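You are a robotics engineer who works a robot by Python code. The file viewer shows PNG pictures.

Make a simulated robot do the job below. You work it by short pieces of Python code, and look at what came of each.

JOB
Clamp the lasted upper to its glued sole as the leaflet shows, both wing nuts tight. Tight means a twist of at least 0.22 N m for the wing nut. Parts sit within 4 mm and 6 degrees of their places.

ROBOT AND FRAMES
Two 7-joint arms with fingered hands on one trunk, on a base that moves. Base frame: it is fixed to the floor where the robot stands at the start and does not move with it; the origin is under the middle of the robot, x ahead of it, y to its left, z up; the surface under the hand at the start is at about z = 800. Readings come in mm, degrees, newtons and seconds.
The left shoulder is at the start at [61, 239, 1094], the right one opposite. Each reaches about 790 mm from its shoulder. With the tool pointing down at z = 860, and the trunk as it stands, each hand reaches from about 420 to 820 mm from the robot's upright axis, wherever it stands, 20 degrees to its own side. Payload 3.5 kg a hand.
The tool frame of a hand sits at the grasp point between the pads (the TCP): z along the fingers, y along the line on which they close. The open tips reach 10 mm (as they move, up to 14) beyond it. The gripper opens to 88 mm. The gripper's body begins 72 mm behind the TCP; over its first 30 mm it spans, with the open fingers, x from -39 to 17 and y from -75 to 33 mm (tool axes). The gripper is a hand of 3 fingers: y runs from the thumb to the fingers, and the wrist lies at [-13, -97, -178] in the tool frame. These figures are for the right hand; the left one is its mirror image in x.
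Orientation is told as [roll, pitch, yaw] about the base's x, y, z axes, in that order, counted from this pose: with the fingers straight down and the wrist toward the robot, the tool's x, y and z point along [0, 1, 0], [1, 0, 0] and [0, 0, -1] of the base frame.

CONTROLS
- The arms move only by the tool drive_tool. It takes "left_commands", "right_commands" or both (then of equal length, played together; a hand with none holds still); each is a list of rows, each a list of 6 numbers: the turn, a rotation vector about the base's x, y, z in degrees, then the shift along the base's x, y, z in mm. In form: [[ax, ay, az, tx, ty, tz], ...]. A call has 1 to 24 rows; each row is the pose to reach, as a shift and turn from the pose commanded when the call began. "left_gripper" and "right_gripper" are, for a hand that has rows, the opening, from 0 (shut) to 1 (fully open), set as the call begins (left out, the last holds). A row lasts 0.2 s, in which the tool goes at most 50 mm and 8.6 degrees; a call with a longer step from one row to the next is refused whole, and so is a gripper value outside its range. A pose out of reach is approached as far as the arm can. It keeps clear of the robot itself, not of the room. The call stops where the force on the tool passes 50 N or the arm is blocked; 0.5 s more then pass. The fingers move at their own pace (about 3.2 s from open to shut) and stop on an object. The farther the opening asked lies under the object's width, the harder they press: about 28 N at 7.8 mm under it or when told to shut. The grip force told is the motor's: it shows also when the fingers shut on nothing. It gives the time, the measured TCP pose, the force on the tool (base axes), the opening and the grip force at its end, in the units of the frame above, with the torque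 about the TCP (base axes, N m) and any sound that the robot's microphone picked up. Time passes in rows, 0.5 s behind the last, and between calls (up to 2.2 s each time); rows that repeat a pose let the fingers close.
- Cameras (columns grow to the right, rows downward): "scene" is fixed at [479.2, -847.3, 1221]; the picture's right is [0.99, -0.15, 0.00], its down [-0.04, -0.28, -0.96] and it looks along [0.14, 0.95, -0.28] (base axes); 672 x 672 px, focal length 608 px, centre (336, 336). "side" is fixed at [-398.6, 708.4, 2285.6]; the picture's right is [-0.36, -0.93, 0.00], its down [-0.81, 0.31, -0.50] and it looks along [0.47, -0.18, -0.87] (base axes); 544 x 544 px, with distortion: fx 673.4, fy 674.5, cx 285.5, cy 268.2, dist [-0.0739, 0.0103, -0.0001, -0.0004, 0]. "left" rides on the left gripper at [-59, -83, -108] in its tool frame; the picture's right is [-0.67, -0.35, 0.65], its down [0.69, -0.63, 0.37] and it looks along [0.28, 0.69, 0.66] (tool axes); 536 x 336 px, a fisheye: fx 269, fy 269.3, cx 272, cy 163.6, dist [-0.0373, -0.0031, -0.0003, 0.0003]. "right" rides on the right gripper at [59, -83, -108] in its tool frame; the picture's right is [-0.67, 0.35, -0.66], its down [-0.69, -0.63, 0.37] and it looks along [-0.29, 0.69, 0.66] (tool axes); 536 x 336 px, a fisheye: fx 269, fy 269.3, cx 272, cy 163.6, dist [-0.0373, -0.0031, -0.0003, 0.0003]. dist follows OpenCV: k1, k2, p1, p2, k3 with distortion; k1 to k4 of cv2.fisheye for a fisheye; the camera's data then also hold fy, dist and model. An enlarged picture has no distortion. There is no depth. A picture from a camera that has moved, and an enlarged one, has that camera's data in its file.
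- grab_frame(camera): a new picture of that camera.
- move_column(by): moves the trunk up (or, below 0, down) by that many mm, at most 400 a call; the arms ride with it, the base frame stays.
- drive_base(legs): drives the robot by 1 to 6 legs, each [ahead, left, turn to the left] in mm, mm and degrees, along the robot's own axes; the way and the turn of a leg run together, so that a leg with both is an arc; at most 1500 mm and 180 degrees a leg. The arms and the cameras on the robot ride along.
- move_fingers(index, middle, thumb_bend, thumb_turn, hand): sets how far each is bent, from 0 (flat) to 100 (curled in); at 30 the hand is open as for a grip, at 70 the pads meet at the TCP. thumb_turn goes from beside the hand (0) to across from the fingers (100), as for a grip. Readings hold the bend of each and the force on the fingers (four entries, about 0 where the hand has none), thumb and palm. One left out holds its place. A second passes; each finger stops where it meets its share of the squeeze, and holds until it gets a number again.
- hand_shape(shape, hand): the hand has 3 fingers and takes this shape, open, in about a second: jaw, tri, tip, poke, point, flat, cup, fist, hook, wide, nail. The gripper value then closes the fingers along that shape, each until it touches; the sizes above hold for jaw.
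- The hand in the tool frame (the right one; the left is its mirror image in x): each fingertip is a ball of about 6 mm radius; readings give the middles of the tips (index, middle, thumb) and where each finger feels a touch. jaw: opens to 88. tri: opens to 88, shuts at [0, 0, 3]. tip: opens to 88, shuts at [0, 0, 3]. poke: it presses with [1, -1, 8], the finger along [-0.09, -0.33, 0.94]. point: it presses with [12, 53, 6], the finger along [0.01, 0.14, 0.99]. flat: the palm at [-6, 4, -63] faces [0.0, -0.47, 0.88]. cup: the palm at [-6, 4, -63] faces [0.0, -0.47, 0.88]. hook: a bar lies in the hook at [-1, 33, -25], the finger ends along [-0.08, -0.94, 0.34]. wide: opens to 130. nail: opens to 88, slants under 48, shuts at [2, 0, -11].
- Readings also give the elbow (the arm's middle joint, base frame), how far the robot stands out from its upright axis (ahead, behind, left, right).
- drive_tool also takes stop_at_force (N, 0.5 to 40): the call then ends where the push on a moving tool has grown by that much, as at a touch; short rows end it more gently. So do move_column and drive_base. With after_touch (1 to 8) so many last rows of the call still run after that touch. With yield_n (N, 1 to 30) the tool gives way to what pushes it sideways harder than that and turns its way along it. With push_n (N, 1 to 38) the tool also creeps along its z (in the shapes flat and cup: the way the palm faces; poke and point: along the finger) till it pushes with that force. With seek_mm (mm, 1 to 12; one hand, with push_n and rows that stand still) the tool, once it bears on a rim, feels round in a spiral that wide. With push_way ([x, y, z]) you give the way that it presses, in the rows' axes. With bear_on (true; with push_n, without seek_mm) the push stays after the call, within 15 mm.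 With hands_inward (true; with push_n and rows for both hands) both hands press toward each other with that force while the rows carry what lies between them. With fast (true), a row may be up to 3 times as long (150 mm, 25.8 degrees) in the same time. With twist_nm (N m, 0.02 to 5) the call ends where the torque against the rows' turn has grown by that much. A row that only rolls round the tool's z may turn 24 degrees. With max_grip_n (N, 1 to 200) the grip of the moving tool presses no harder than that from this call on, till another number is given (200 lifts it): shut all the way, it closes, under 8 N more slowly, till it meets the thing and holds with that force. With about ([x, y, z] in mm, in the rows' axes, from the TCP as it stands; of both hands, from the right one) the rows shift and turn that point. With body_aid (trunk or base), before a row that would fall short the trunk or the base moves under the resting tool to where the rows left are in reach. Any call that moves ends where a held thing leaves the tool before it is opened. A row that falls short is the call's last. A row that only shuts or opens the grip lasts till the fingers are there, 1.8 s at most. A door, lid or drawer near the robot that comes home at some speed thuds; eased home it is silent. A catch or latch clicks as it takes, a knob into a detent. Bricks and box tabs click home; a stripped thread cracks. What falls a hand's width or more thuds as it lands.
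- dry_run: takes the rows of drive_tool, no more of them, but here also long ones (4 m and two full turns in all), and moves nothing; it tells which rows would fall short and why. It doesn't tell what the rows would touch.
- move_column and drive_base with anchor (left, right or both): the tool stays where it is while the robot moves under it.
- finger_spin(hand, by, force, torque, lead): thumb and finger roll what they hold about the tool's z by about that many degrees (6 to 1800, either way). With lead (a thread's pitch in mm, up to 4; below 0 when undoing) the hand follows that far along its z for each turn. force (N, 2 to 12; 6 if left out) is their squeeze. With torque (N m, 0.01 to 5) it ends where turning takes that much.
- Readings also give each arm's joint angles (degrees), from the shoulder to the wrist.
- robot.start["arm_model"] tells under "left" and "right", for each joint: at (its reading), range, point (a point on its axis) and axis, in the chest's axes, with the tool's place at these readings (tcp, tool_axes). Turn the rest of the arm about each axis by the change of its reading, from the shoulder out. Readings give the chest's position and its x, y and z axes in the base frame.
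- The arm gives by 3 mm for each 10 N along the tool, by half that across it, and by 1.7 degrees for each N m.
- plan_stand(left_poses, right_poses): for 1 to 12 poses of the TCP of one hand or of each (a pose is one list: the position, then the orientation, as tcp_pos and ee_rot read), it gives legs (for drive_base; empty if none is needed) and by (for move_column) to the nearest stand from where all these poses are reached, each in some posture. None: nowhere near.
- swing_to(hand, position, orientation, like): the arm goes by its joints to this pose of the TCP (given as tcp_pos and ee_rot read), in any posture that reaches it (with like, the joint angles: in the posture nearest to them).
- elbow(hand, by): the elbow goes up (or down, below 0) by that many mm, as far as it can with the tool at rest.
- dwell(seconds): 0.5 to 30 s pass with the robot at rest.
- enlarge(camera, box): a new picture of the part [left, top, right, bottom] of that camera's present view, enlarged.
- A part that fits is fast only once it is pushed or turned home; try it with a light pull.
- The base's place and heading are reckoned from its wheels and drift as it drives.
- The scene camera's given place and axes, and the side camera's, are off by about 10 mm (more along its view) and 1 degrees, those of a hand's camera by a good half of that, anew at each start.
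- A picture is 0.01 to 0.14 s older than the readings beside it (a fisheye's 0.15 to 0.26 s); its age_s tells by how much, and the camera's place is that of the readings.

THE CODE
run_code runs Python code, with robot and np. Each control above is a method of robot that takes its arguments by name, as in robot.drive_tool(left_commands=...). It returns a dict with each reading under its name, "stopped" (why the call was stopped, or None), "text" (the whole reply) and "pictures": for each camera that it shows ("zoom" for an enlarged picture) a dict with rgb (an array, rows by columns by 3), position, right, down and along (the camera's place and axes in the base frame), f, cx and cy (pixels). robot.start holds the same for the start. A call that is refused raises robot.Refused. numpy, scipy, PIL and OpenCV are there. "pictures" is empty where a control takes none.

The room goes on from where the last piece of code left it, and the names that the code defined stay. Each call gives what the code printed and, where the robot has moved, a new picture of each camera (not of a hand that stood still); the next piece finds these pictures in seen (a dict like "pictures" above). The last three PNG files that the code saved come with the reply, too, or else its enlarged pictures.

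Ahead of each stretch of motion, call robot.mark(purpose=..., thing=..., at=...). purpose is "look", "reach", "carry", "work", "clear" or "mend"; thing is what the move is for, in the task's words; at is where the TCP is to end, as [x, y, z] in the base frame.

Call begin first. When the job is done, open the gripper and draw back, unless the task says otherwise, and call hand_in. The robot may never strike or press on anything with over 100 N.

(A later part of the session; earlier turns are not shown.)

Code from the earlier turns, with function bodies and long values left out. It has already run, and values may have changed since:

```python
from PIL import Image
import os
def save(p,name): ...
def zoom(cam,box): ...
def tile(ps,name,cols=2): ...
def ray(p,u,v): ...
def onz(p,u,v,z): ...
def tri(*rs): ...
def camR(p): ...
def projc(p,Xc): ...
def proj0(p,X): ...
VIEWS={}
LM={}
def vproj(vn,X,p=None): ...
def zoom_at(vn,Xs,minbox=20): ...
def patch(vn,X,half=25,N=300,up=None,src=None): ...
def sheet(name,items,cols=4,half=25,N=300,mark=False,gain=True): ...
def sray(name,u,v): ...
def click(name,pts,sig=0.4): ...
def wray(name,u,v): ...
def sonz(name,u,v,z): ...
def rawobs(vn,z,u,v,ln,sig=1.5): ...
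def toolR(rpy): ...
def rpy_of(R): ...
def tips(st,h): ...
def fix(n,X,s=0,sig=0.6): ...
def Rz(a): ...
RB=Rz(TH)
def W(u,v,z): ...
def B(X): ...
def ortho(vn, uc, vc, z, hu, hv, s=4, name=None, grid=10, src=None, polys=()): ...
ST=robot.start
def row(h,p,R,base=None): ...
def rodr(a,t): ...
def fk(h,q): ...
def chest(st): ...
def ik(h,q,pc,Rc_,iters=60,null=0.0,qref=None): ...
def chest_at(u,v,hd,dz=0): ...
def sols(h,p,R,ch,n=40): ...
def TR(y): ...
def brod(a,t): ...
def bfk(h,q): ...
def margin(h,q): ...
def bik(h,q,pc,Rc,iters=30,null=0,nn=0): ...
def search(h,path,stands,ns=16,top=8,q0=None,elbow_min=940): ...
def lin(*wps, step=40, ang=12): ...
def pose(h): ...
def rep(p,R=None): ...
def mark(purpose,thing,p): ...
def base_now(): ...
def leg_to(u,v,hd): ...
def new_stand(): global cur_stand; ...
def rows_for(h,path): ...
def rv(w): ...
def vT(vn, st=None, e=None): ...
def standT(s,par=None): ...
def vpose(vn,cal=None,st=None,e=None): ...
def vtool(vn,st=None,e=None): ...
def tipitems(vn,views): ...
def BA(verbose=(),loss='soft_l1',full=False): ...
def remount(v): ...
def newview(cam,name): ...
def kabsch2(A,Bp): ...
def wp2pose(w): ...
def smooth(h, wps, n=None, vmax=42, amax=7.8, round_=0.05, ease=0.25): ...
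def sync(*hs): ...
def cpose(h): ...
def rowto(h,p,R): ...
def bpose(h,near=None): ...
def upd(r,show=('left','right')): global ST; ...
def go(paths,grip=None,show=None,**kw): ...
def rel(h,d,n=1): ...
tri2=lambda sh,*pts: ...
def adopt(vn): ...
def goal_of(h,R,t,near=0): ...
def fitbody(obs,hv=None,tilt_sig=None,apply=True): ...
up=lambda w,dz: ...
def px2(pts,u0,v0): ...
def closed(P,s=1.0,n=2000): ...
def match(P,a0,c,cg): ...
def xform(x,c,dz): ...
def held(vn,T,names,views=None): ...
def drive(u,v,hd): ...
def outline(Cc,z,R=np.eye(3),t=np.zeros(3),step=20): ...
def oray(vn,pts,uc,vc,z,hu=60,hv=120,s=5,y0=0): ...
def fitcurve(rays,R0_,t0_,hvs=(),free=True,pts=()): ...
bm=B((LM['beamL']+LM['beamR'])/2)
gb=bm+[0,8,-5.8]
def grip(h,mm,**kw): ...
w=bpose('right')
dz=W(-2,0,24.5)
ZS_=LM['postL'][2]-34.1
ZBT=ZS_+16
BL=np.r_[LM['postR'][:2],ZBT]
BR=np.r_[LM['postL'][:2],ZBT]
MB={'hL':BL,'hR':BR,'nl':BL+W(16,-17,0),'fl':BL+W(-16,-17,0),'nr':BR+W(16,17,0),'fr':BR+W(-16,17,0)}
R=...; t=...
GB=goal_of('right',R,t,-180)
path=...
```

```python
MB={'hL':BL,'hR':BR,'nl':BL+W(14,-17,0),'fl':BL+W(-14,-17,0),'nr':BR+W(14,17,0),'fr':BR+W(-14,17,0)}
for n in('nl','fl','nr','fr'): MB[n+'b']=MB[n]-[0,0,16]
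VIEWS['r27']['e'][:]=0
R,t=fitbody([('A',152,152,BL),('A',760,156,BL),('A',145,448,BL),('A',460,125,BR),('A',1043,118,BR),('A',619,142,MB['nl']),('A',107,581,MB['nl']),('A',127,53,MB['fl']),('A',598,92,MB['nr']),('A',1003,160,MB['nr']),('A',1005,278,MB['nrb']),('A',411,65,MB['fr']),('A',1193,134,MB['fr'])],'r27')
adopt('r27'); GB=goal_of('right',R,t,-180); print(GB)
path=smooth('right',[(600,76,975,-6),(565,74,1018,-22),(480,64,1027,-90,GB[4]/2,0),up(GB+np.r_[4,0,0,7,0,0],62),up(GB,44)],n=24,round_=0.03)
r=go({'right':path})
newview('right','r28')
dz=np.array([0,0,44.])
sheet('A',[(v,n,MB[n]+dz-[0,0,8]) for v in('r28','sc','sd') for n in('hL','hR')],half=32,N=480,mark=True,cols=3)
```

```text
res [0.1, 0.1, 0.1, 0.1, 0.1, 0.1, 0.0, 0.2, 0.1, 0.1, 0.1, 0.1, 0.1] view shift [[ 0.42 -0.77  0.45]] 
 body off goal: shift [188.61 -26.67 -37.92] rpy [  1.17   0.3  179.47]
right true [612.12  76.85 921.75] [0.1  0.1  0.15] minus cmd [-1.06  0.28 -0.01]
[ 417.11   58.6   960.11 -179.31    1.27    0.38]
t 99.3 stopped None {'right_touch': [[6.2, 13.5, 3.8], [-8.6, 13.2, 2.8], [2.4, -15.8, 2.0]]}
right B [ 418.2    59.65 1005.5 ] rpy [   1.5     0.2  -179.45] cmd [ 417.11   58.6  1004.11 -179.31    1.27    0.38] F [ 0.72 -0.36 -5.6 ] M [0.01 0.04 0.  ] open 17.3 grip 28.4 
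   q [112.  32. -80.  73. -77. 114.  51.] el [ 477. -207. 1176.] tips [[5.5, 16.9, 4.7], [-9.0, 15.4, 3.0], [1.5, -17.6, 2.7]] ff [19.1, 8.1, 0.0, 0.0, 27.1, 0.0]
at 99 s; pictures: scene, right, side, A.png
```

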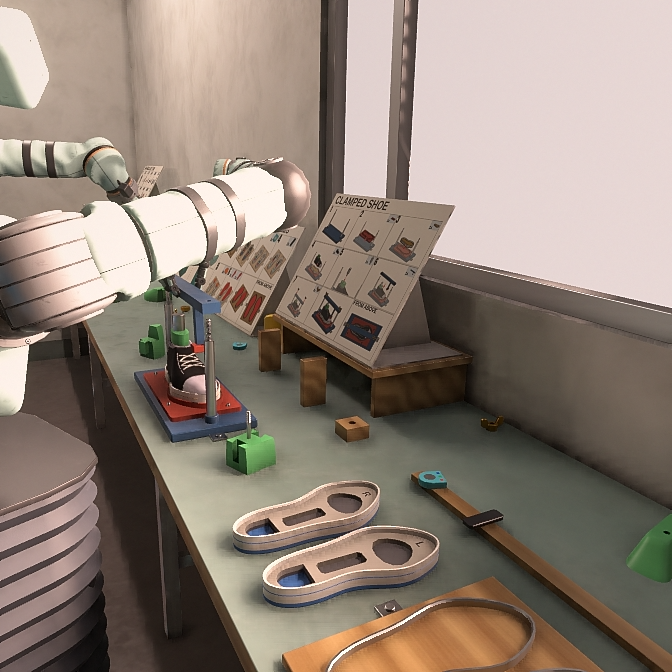

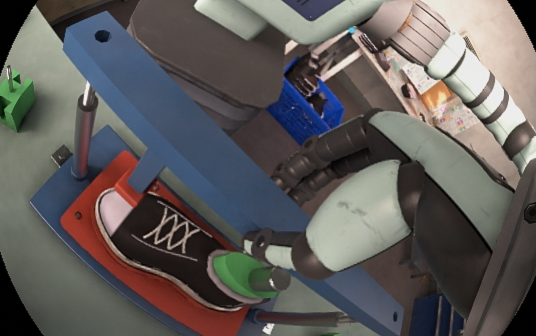

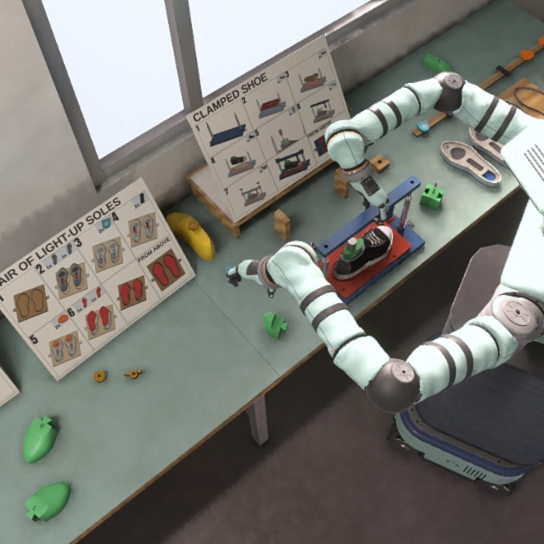

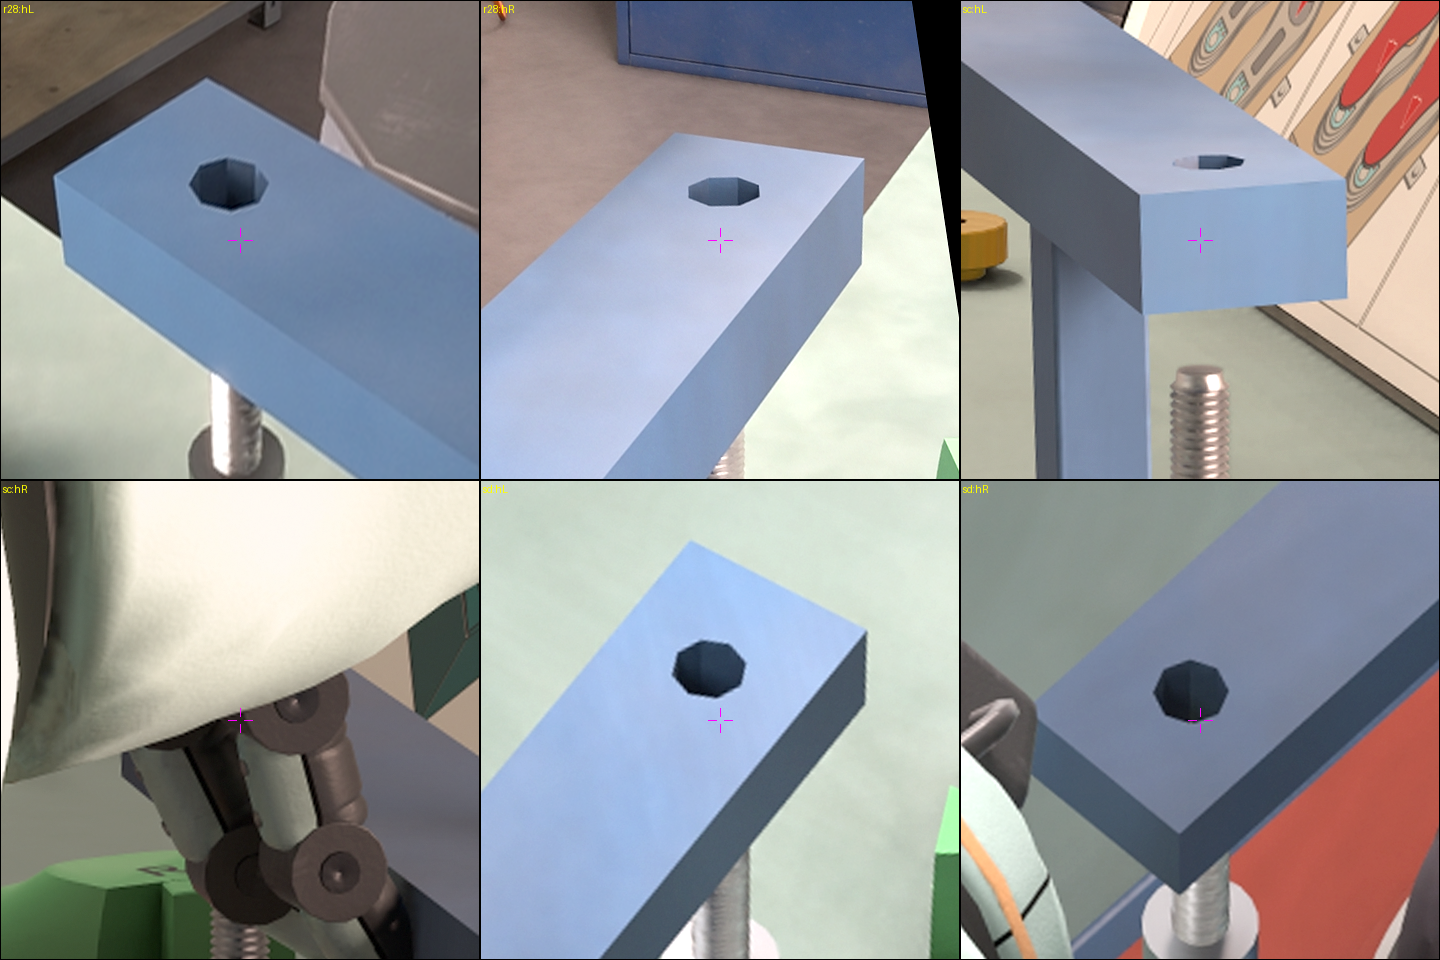

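```python
def bo(lst): return [('A',x,y,MB[n]) for n,x,y in lst]
R,t=fitbody(bo([('hL',229,184),('nl',55,177),('nlb',65,264),('fl',206,78),('hR',724,192),('nr',864,158),('nrb',862,264),('fr',675,133),('hL',1208,162),('fl',1140,194),('flb',1143,314),('nl',1344,180),('nlb',1347,297),('hL',709,669),('nl',691,540),('fl',866,630),('hR',1191,691),('fr',1180,833),('frb',1181,894)]),'r28')
adopt('r28'); GB=goal_of('right',R,t,-180); print(GB)
r=go({'right':[wp2pose(up(GB,z)) for z in(40,36.5)]})
newview('right','r29')
dz=np.array([0,0,36.5])
sheet('A',[(v,n,MB[n]+dz) for v in('sc','sd','r29') for n in('hL','hR')],half=20,N=400,mark=True,cols=3)
```

```text
res [0.1, 0.2, 0.2, 0.2, 0.0, 0.2, 0.0, 0.1, 0.1, 0.1, 0.1, 0.3, 0.1, 0.1, 0.2, 0.1, 0.2, 0.2, 0.0] view shift [[-0.12  1.42 -0.14]] 
 body off goal: shift [ 1.16  0.67 45.38] rpy [-0.66 -0.86  0.13]
right true [ 418.09   61.07 1005.36] [   1.5     0.2  -179.45] minus cmd [0.97 2.47 1.25]
[ 416.96   60.43  960.36 -179.58    0.84   -0.66]
t 100.8 stopped None {'right_touch': [[5.3, 13.4, 3.9], [-9.5, 12.6, 3.3], [1.0, -15.5, 1.5]]}
right B [416.04  59.25 996.2 ] rpy [   0.8    -0.5  -179.45] cmd [ 416.96   60.43  996.86 -179.58    0.84   -0.66] F [ 0.17  0.79 -3.7 ] M [-0.   -0.01  0.01] open 17.6 grip 28.2 
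   q [110.  33. -79.  75. -76. 112.  52.] el [ 476. -209. 1169.] tips [[4.6, 16.3, 3.7], [-9.0, 15.4, 3.0], [1.5, -18.1, 2.1]] ff [19.4, 7.8, 0.0, 0.0, 27.3, 0.0]
at 101 s; pictures: scene, right, side, A.png
```

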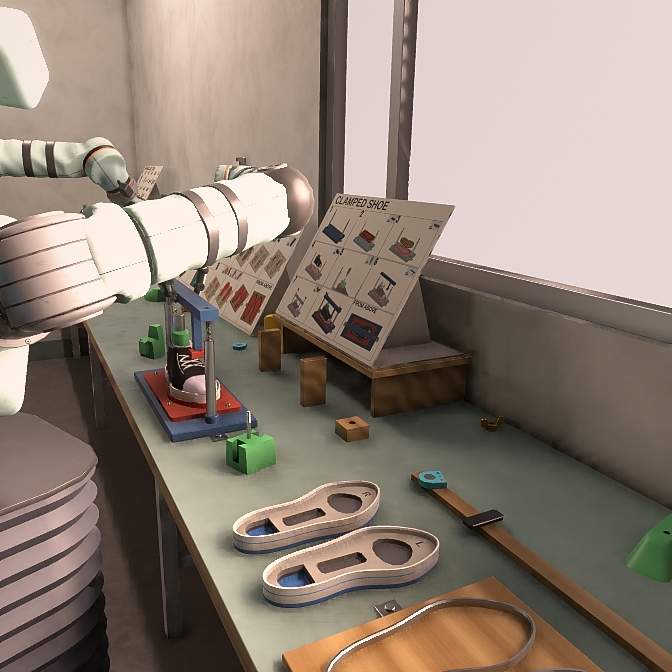

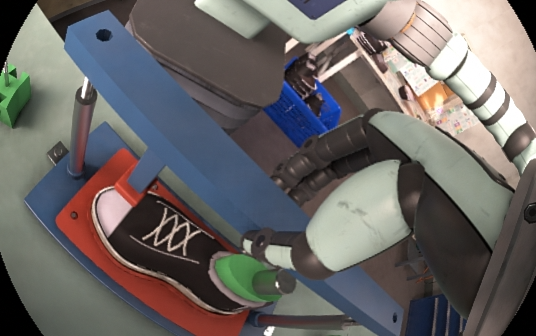

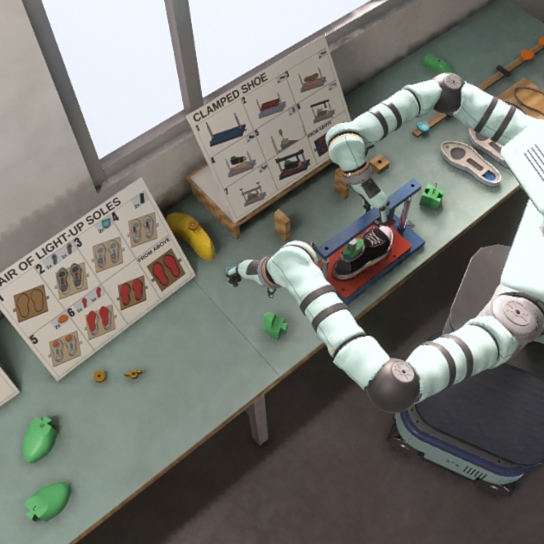

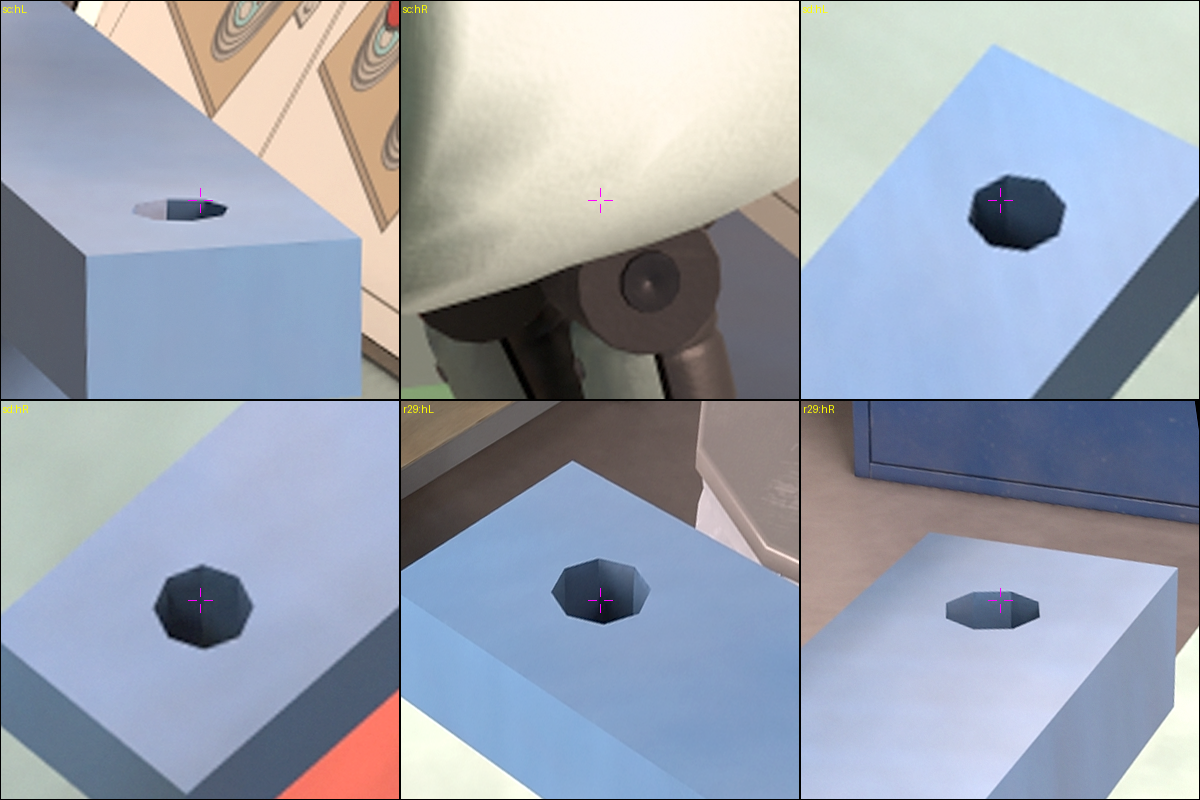

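```python
R,t=fitbody(bo([('hL',180,209),('fl',87,255),('nl',361,238),('hL',1017,213),('nl',993,44),('hR',203,606),('fr',187,793),('hL',601,591),('fl',572,461),('hR',993,610),('nr',1177,568),('nrb',1174,707),('fr',929,533)]),'r29')
adopt('r29'); GB=goal_of('right',R,t,-180); print(GB)
for n in('hL','hR'): print(n,B(R@(MB[n]-[0,0,16])+t-(MB[n]-[0,0,16])))
w=bpose('right',-180); GB[4:]=w[4:]
r=go({'right':[wp2pose(up(GB,35.6))]})
newview('right','r30')
dz=np.array([0,0,35.6])
sheet('A',[(v,n,MB[n]+dz) for v in('sc','sd','r30') for n in('hL','hR')],half=20,N=400,mark=True,cols=3)
```

```text
res [0.0, 0.1, 0.1, 0.1, 0.0, 0.1, 0.0, 0.1, 0.1, 0.1, 0.1, 0.0, 0.1] view shift [[-0.25  1.52  0.01]] 
 body off goal: shift [-1.34  0.   35.81] rpy [ 0.04 -0.17 -0.32]
right true [415.8   60.77 996.21] [   0.8    -0.5  -179.45] minus cmd [-1.16  0.34 -0.66]
[ 417.11   60.77  960.39 -179.13    0.83   -0.67]
hL [-2.01  0.01 35.73]
hR [-0.47  0.01 35.91]
t 101.3 stopped None {'right_touch': [[4.3, 12.4, 3.6], [-9.2, 12.8, 3.5], [0.8, -14.9, 2.7]]}
right B [417.44  59.92 995.8 ] rpy [   0.9    -0.6  -178.95] cmd [ 417.11   60.77  995.99 -179.13    0.8    -0.5 ] F [ 0.41 -0.35 -3.6 ] M [-0.02  0.01 -0.01] open 18.0 grip 28.0 
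   q [111.  33. -80.  74. -77. 112.  51.] el [ 476. -209. 1167.] tips [[3.6, 16.4, 4.1], [-10.5, 15.7, 3.0], [1.5, -18.1, 2.1]] ff [19.3, 7.9, 0.0, 0.0, 27.3, 0.0]
at 101 s; pictures: scene, side, A.png
```

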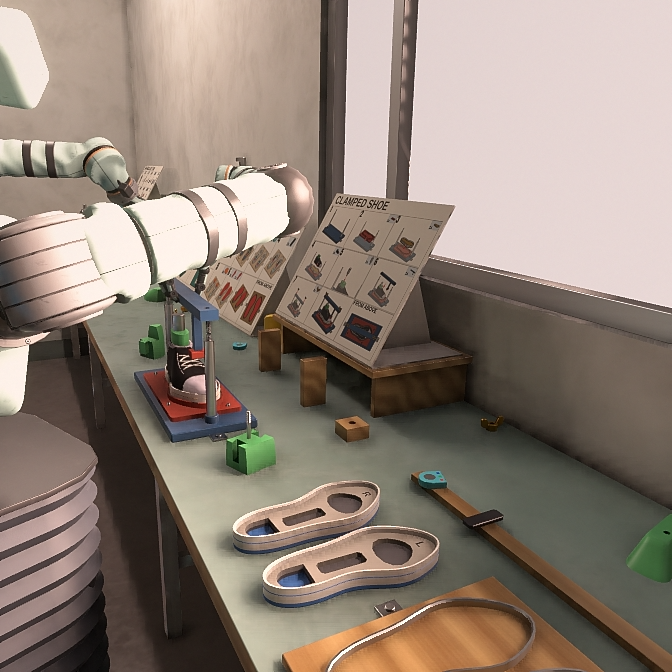

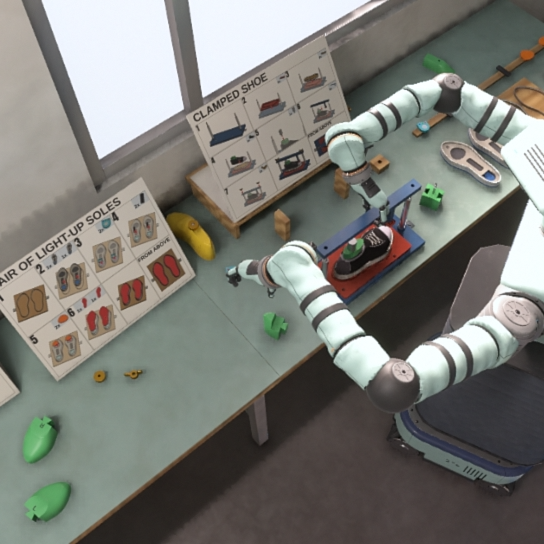

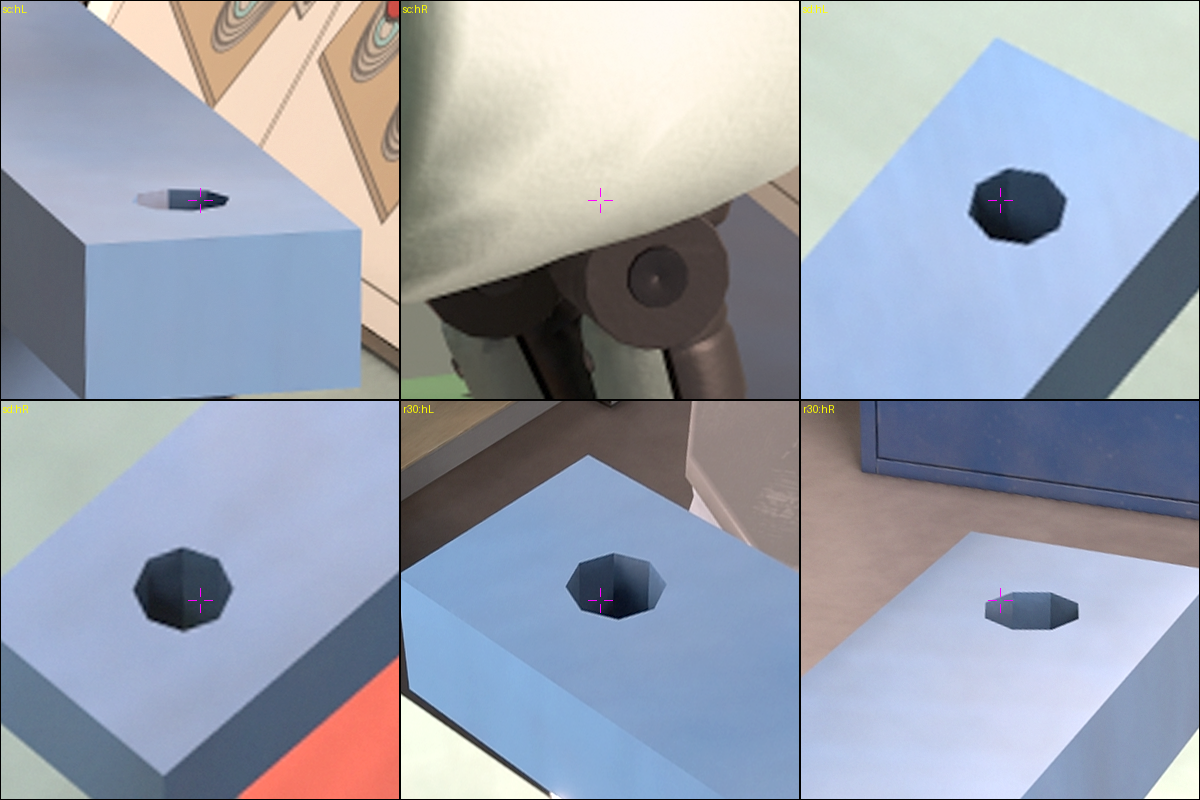

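```python
r=robot.grab_frame(camera='right'); print(r.get('time'),r['text'][:200])
sheet('A',[(v,n,MB[n]+dz) for v in('sc','sd','r30') for n in('hL','hR')],half=20,N=400,mark=True,cols=3)
```

```text
None taken
at 101 s; pictures: A.png
```

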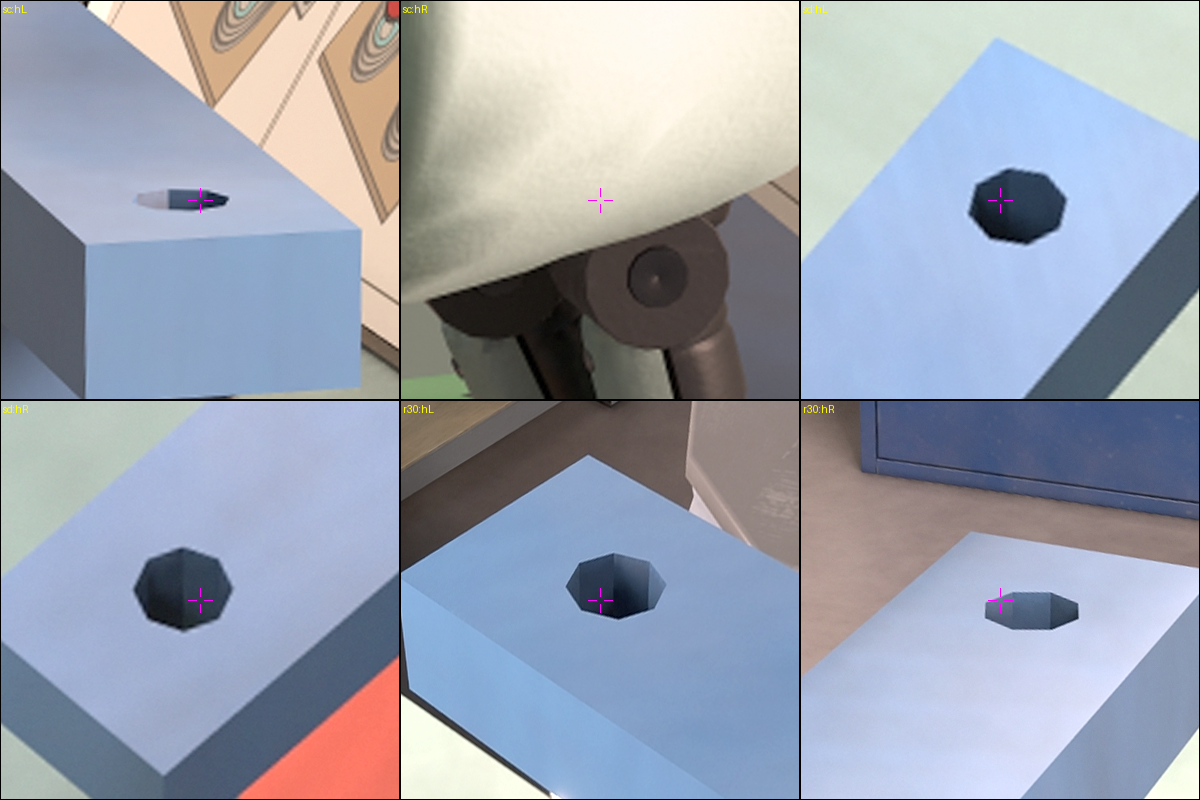

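```python
ims=[]
for k in range(3):
    r=upd(robot.dwell(seconds=0.5),('right',))
    sheet('A',[(v,n,MB[n]+dz) for v,n in(('sc','hL'),('sd','hL'),('sd','hR'))],half=15,N=300,mark=True,cols=3)
    ims.append(np.array(Image.open('A.png')))
os.remove('A.png'); tile(ims,'B.png',1)
```

```text
t 101.8 stopped None {'left_mean force': [0.22, -0.22, -0.22], 'right_mean force': [-0.16, 0.08, -4.17], 'right_touch': [[4.2, 13.3, 3.2], [-9.2, 13.4, 2.8], [0.7, -14.9, 3.1]]}
right B [417.26  59.98 995.8 ] rpy [   0.9    -0.6  -178.95] cmd [ 417.11   60.77  995.99 -179.13    0.8    -0.5 ] F [-0.07 -0.19 -3.3 ] M [-0.   -0.01  0.01] open 18.0 grip 28.4 
   q [111.  33. -80.  74. -77. 112.  51.] el [ 476. -209. 1167.] tips [[3.6, 16.4, 4.1], [-10.5, 15.7, 3.0], [1.5, -18.1, 2.1]] ff [19.3, 7.8, 0.0, 0.0, 27.2, 0.1]
t 102.3 stopped None {'left_mean force': [-0.23, 0.19, -0.09], 'right_mean force': [0.3, -0.03, -3.66], 'right_touch': [[2.5, 13.4, 3.1], [-9.7, 13.0, 2.9], [0.4, -15.2, 1.6]]}
right B [417.26  59.98 995.8 ] rpy [   0.9    -0.6  -178.95] cmd [ 417.11   60.77  995.99 -179.13    0.8    -0.5 ] F [ 0.19  0.25 -4.7 ] M [-0.05 -0.02  0.  ] open 18.6 grip 27.9 
   q [111.  33. -80.  74. -77. 112.  51.] el [ 476. -209. 1167.] tips [[1.4, 16.1, 4.0], [-10.5, 15.7, 3.0], [1.1, -17.9, 2.2]] ff [19.7, 8.0, 0.0, 0.0, 27.5, 0.1]
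t 102.8 stopped None {'left_mean force': [-0.04, -0.04, -0.02], 'right_mean force': [-0.18, 0.17, -4.33], 'right_touch': [[0.9, 13.2, 3.6], [-10.5, 12.2, 2.9], [-0.5, -15.2, 1.1]]}
right B [417.26  59.98 995.8 ] rpy [   0.9    -0.6  -178.95] cmd [ 417.11   60.77  995.99 -179.13    0.8    -0.5 ] F [ 0.09 -0.67 -3.9 ] M [-0.01  0.01 -0.01] open 18.6 grip 28.0 
   q [111.  33. -80.  74. -77. 112.  51.] el [ 476. -209. 1167.] tips [[1.4, 16.1, 4.0], [-10.5, 15.7, 3.0], [1.1, -17.9, 2.2]] ff [19.9, 8.2, 0.1, 0.0, 27.6, 0.0]
at 103 s; pictures: scene, side, B.png
```

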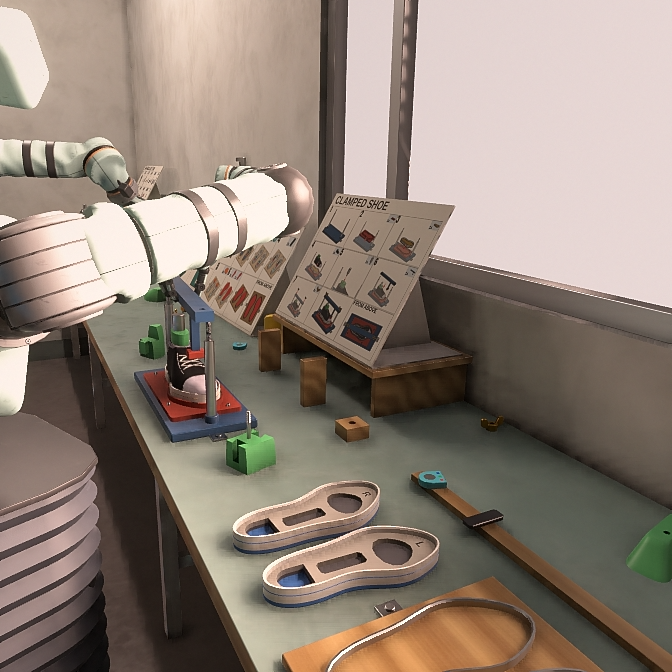

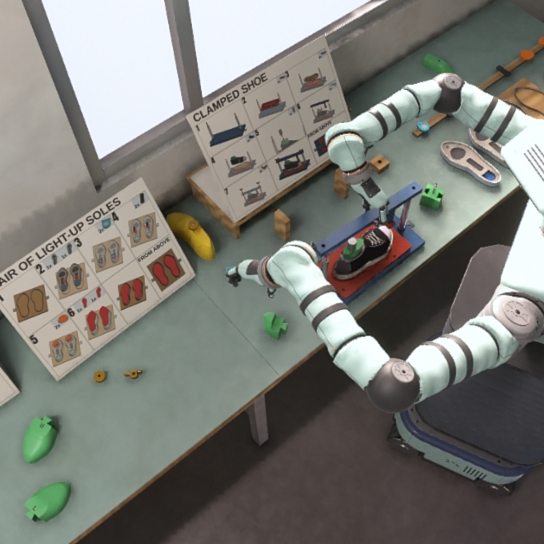

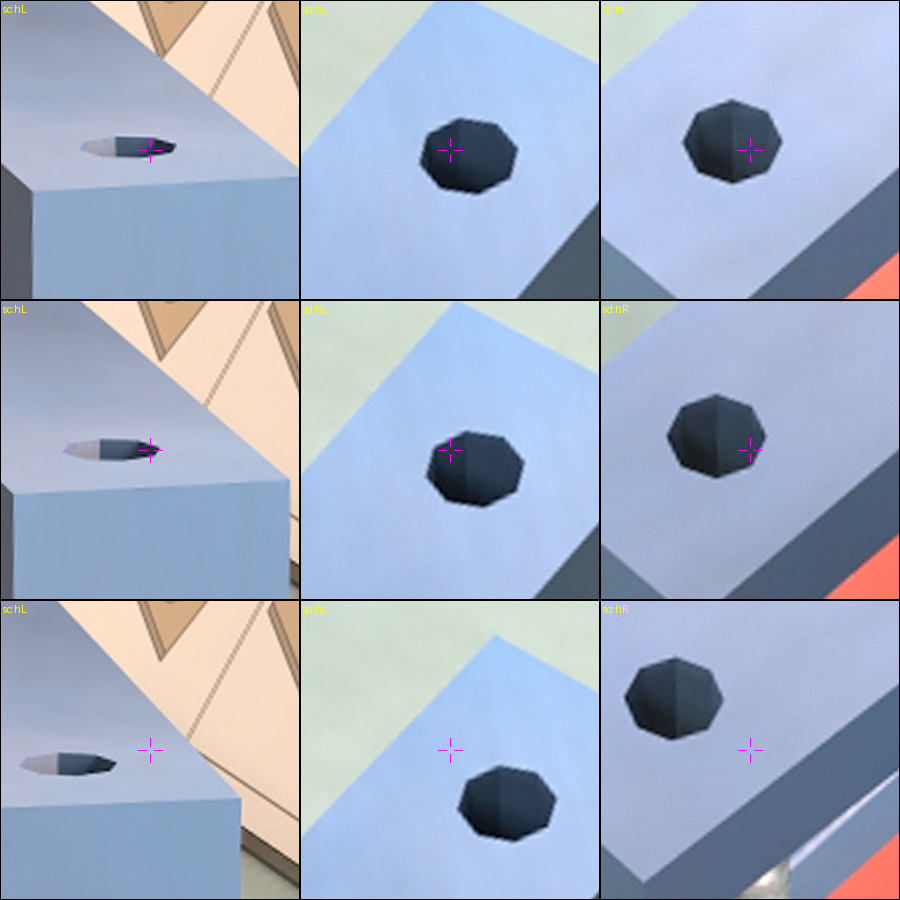

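```python
r=go({'right':rel('right',(0,0,2.5),1)},max_grip_n=13)
ims=[]
for k in range(2):
    sheet('A',[(v,n,MB[n]+dz+[0,0,2.5]) for v,n in(('sc','hL'),('sd','hL'),('sd','hR'))],half=30,N=400,mark=True,cols=3)
    ims.append(np.array(Image.open('A.png')))
    if k==0: r=upd(robot.dwell(seconds=0.5),('right',))
os.remove('A.png'); tile(ims,'B.png',1); print(ST['right_bend'])
```

```text
t 103.5 stopped None {'right_touch': [[4.2, 13.4, 2.4], [-9.4, 14.4, 3.1], [-3.2, -15.1, 2.2]]}
right B [417.57  59.66 998.8 ] rpy [   0.9    -0.6  -178.95] cmd [ 417.11   60.77  998.49 -179.13    0.8    -0.5 ] F [ 0.45  0.37 -5.1 ] M [ 0.02 -0.02  0.  ] open 19.1 grip 15.1 
   q [111.  33. -80.  74. -77. 113.  51.] el [ 476. -209. 1173.] tips [[4.8, 16.2, 4.0], [-8.3, 16.5, 3.6], [-3.2, -18.0, 1.4]] ff [10.4, 6.5, 0.0, 0.0, 17.0, 0.0]
t 104.0 stopped None {'left_mean force': [-0.21, 0.0, 0.02], 'right_mean force': [0.05, -0.55, -4.67], 'right_touch': [[4.3, 12.1, 3.6], [-9.2, 12.3, 2.7], [-2.0, -15.1, 2.3]]}
right B [417.47  59.69 998.8 ] rpy [   0.9    -0.6  -178.95] cmd [ 417.11   60.77  998.49 -179.13    0.8    -0.5 ] F [ 0.03 -0.22 -4.3 ] M [-0.02 -0.03  0.02] open 20.1 grip 13.4 
   q [111.  33. -80.  74. -77. 113.  51.] el [ 476. -209. 1173.] tips [[5.3, 15.2, 4.1], [-8.7, 18.0, 2.9], [-3.6, -19.2, 1.7]] ff [8.0, 4.6, 0.1, 0.0, 12.6, 0.1]
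[61.0, 60.0, 60.0, 100.0]
at 104 s; pictures: scene, right, side, B.png
```

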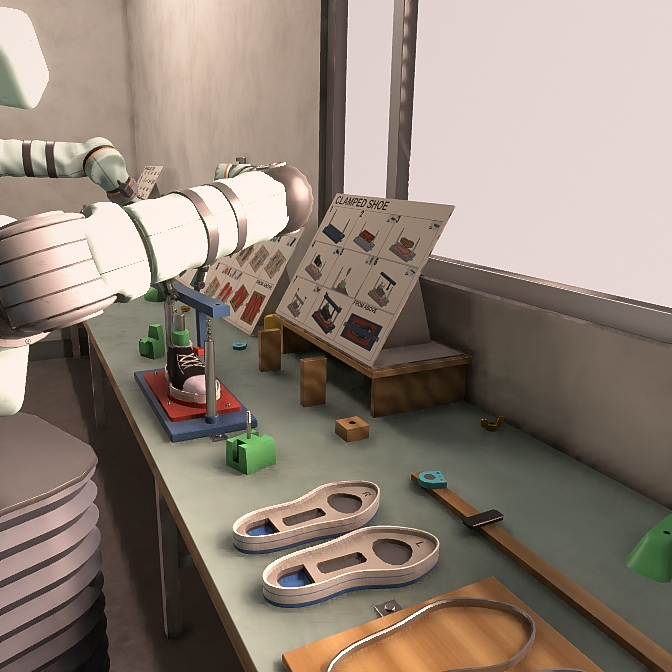

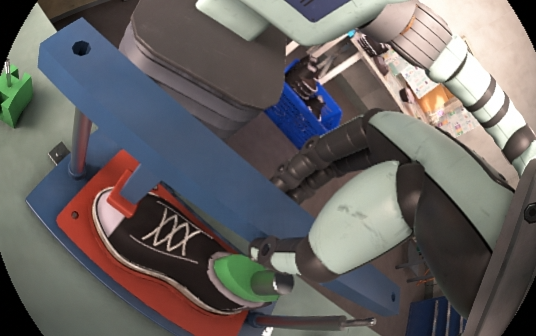

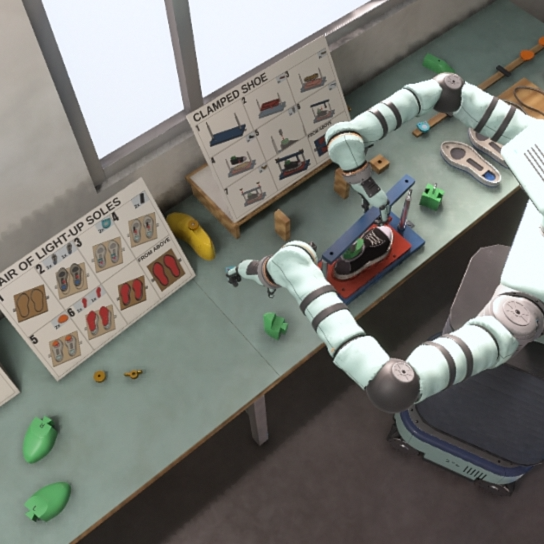

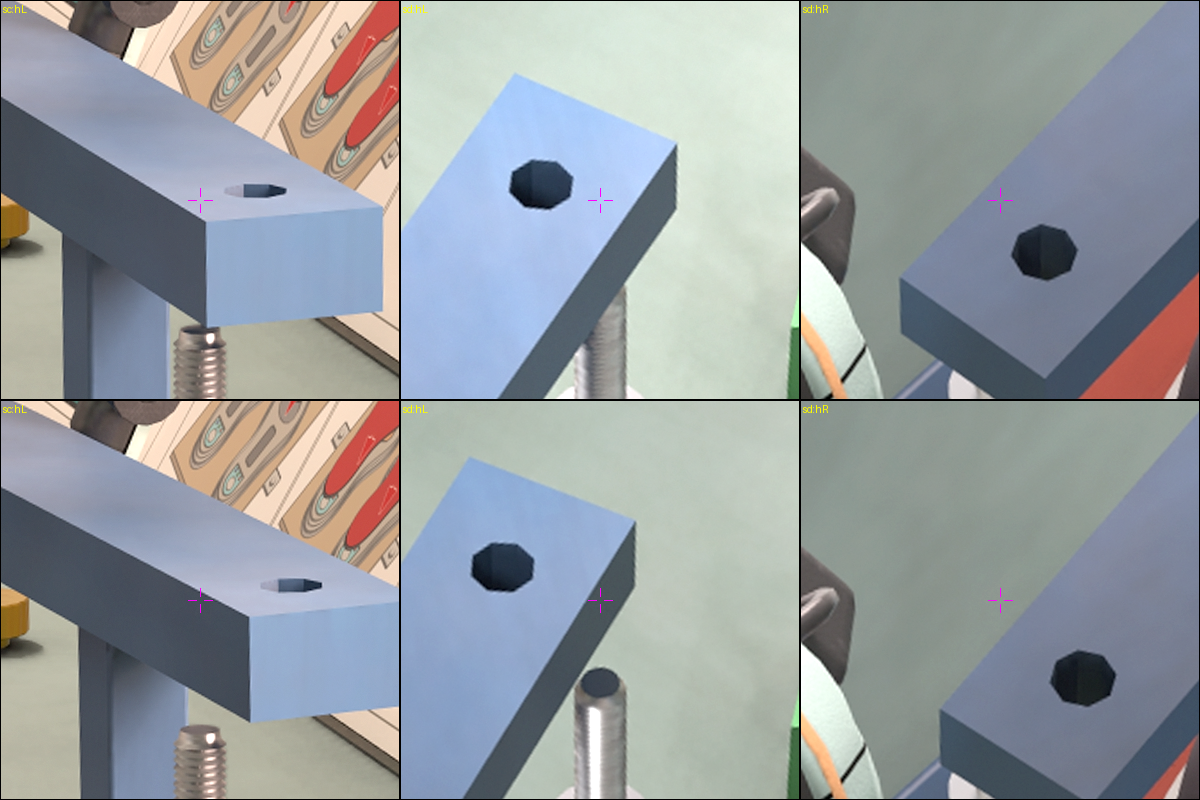

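```python
ims=[]
off={'hL':W(15,0,38.5),'hR':W(-16,0,38)}
for k in range(2):
    r=upd(robot.dwell(seconds=0.5),('right',))
    sheet('A',[(v,n,MB[n]+off[n]) for v,n in(('sc','hL'),('sd','hL'),('sd','hR'))],half=30,N=400,mark=True,cols=3)
    ims.append(np.array(Image.open('A.png')))
os.remove('A.png'); tile(ims,'B.png',1); print(ST['right_bend'])
```

```text
t 104.5 stopped None {'left_mean force': [0.1, -0.3, 0.19], 'right_mean force': [0.27, 0.08, -4.35], 'right_touch': [[4.9, 12.8, 3.8], [-9.5, 12.7, 2.8], [-0.9, -16.5, 1.7]]}
right B [417.47  59.69 998.7 ] rpy [   0.9    -0.6  -178.95] cmd [ 417.11   60.77  998.49 -179.13    0.8    -0.5 ] F [ 0.15 -0.48 -3.9 ] M [-0.02  0.02  0.01] open 20.5 grip 13.0 
   q [111.  33. -80.  74. -77. 113.  51.] el [ 476. -209. 1173.] tips [[5.3, 15.2, 4.1], [-8.3, 16.7, 2.2], [-1.3, -18.8, 2.6]] ff [8.7, 4.1, 0.0, 0.0, 12.8, 0.1]
t 105.0 stopped None {'left_mean force': [0.34, 0.1, -0.1], 'right_mean force': [0.13, 0.02, -4.28], 'right_touch': [[5.7, 11.9, 3.7], [-10.5, 13.0, 2.2], [-1.0, -16.3, 2.2]]}
right B [417.47  59.69 998.8 ] rpy [   0.9    -0.6  -178.95] cmd [ 417.11   60.77  998.49 -179.13    0.8    -0.5 ] F [-0.22 -0.03 -3.4 ] M [-0.01  0.    0.01] open 20.6 grip 13.3 
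   q [111.  33. -80.  74. -77. 113.  51.] el [ 476. -209. 1173.] tips [[5.3, 15.2, 4.1], [-8.3, 16.7, 2.2], [-1.3, -18.8, 2.6]] ff [8.7, 4.1, 0.1, 0.1, 12.7, 0.0]
[61.0, 60.0, 60.0, 100.0]
at 105 s; pictures: scene, side, B.png
```

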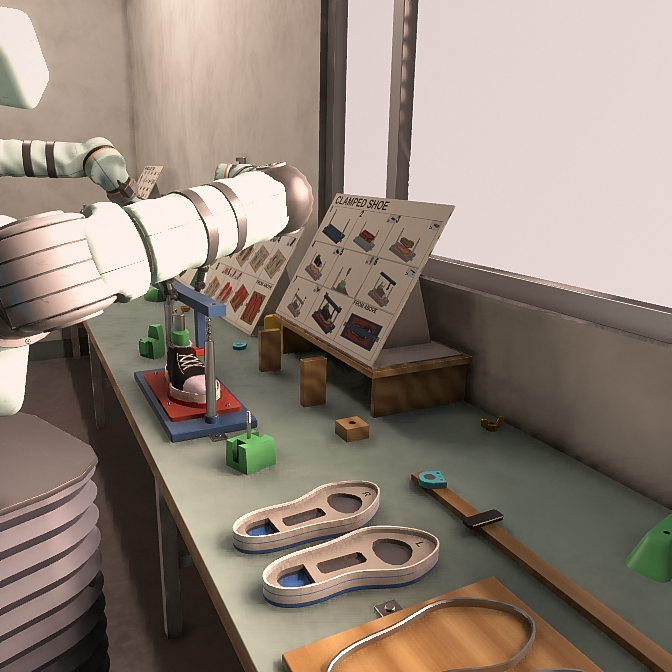

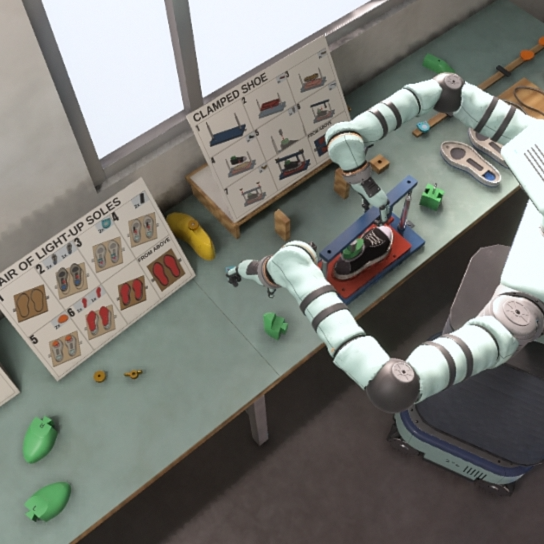

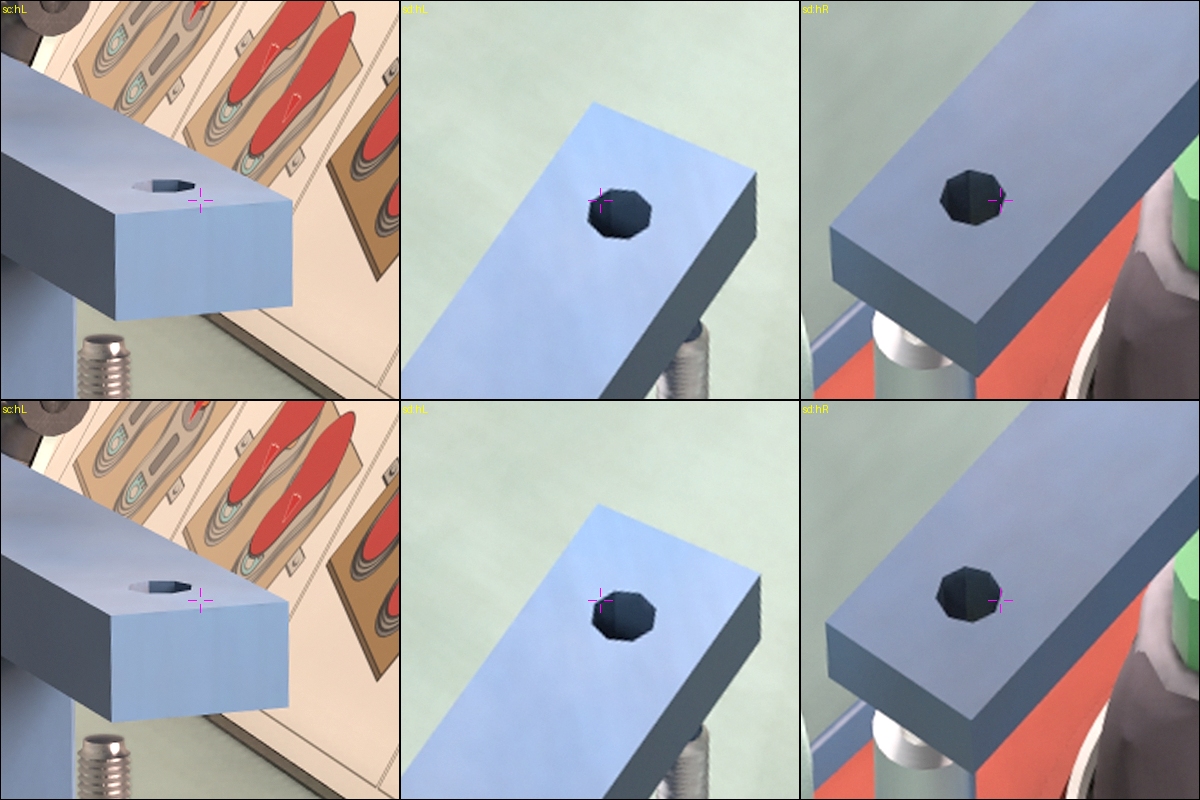

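```python
R,t=fitbody(bo([('hL',160,187),('fl',112,214),('flb',112,321),('nl',288,201),('nlb',288,307),('hL',624,216),('nl',598,104),('fl',761,174),('hR',968,194),('nr',827,222),('fr',971,320)]))
GB=goal_of('right',R,t,-180); print(GB)
r=go({'right':smooth('right',[up(GB,36.5)],n=5)})
dz=np.array([0,0,36.5])
sheet('A',[(v,n,MB[n]+dz) for v,n in(('sc','hL'),('sd','hL'),('sd','hR'))],half=20,N=400,mark=True,cols=3)
```

```text
res [0.1, 0.2, 0.1, 0.1, 0.1, 0.0, 0.0, 0.1, 0.2, 0.2, 0.1] view shift [] 
 body off goal: shift [ 4.31  1.75 39.23] rpy [-1.05  0.47  4.19]
[ 417.23   59.31  960.36 -183.31   -0.28   -0.09]
t 106.3 stopped None {'right_touch': [[5.2, 13.2, 4.2], [-9.1, 12.5, 2.5], [0.7, -15.1, 2.3]]}
right B [418.88  57.39 996.3 ] rpy [ -0.2   -0.4  177.05] cmd [417.23  59.31 996.86 176.69  -0.28  -0.09] F [ 0.01  0.63 -3.5 ] M [-0.02  0.02 -0.02] open 21.2 grip 12.9 
   q [109.  35. -78.  77. -76. 108.  57.] el [ 480. -222. 1166.] tips [[4.5, 16.1, 4.2], [-8.3, 16.7, 2.2], [0.7, -19.3, 2.6]] ff [9.1, 3.8, 0.0, 0.0, 13.1, 0.0]
at 106 s; pictures: scene, right, side, A.png
```

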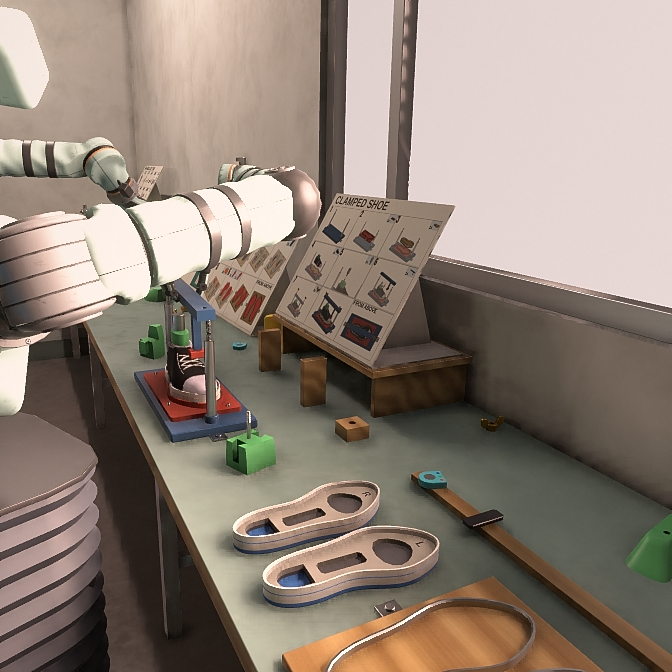

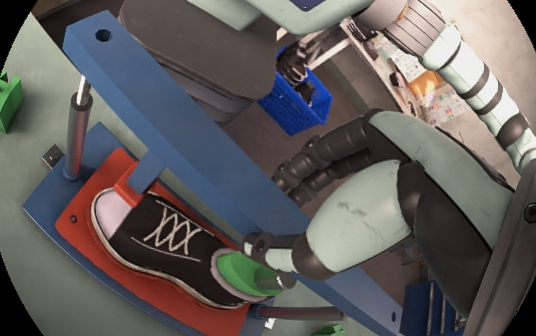

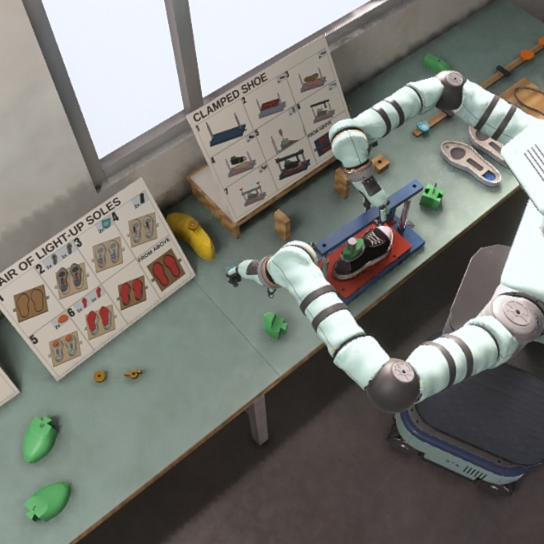

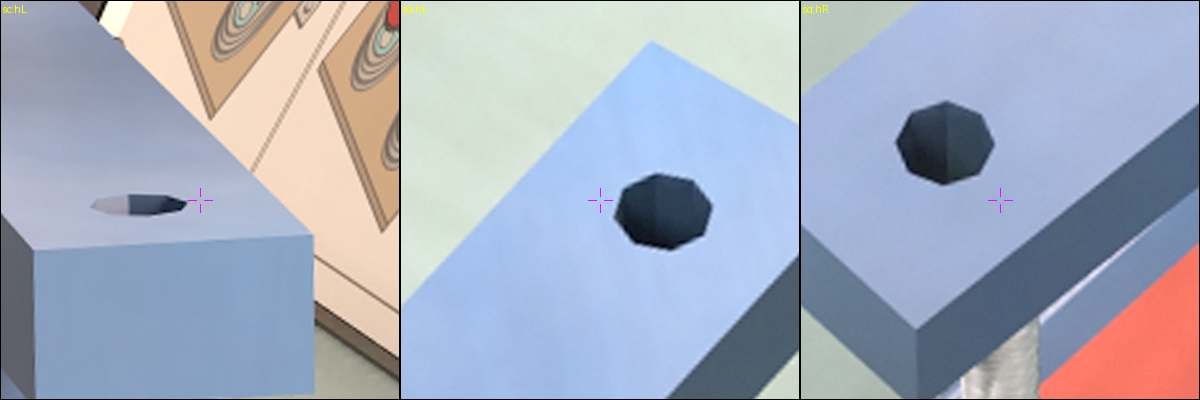

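```python
R,t=fitbody(bo([('hL',139,205),('fl',34,250),('nl',313,235),('nlb',314,393),('hL',663,211),('nl',651,40),('hR',945,143),('fr',917,329)]))
GB=goal_of('right',R,t,-180); print(GB)
r=go({'right':smooth('right',[up(GB,38)+np.r_[0,0,0,0,-0.9,0]],n=5)})
def bsheet(zl,zr): sheet('A',[(v,n,MB[n]+[0,0,z]) for v,n,z in(('sc','hL',zl),('sd','hL',zl),('sd','hR',zr))],half=20,N=400,mark=True,cols=3)
bsheet(36,40.3)
```

```text
res [0.1, 0.2, 0.3, 0.2, 0.4, 0.4, 0.1, 0.1] view shift [] 
 body off goal: shift [-2.94 -2.06 36.17] rpy [-0.6  -0.14 -3.41]
[ 416.06   61.32  961.42 -179.9    -0.88   -0.23]
t 107.6 stopped None {'right_touch': [[4.1, 12.4, 3.8], [-9.7, 12.6, 3.2], [0.1, -15.4, 3.5]]}
right B [415.51  58.38 999.2 ] rpy [  -1.7    -0.3  -179.55] cmd [ 416.06   61.32  999.42 -179.9    -1.78   -0.23] F [ 0.   0.  -4.6] M [ 0.04 -0.    0.  ] open 21.1 grip 13.5 
   q [110.  35. -78.  77. -76. 109.  53.] el [ 480. -220. 1171.] tips [[4.3, 16.2, 4.2], [-9.5, 16.6, 2.7], [-0.2, -18.9, 1.8]] ff [8.2, 3.8, 0.0, 0.0, 11.9, 0.0]
at 108 s; pictures: scene, right, side, A.png
```

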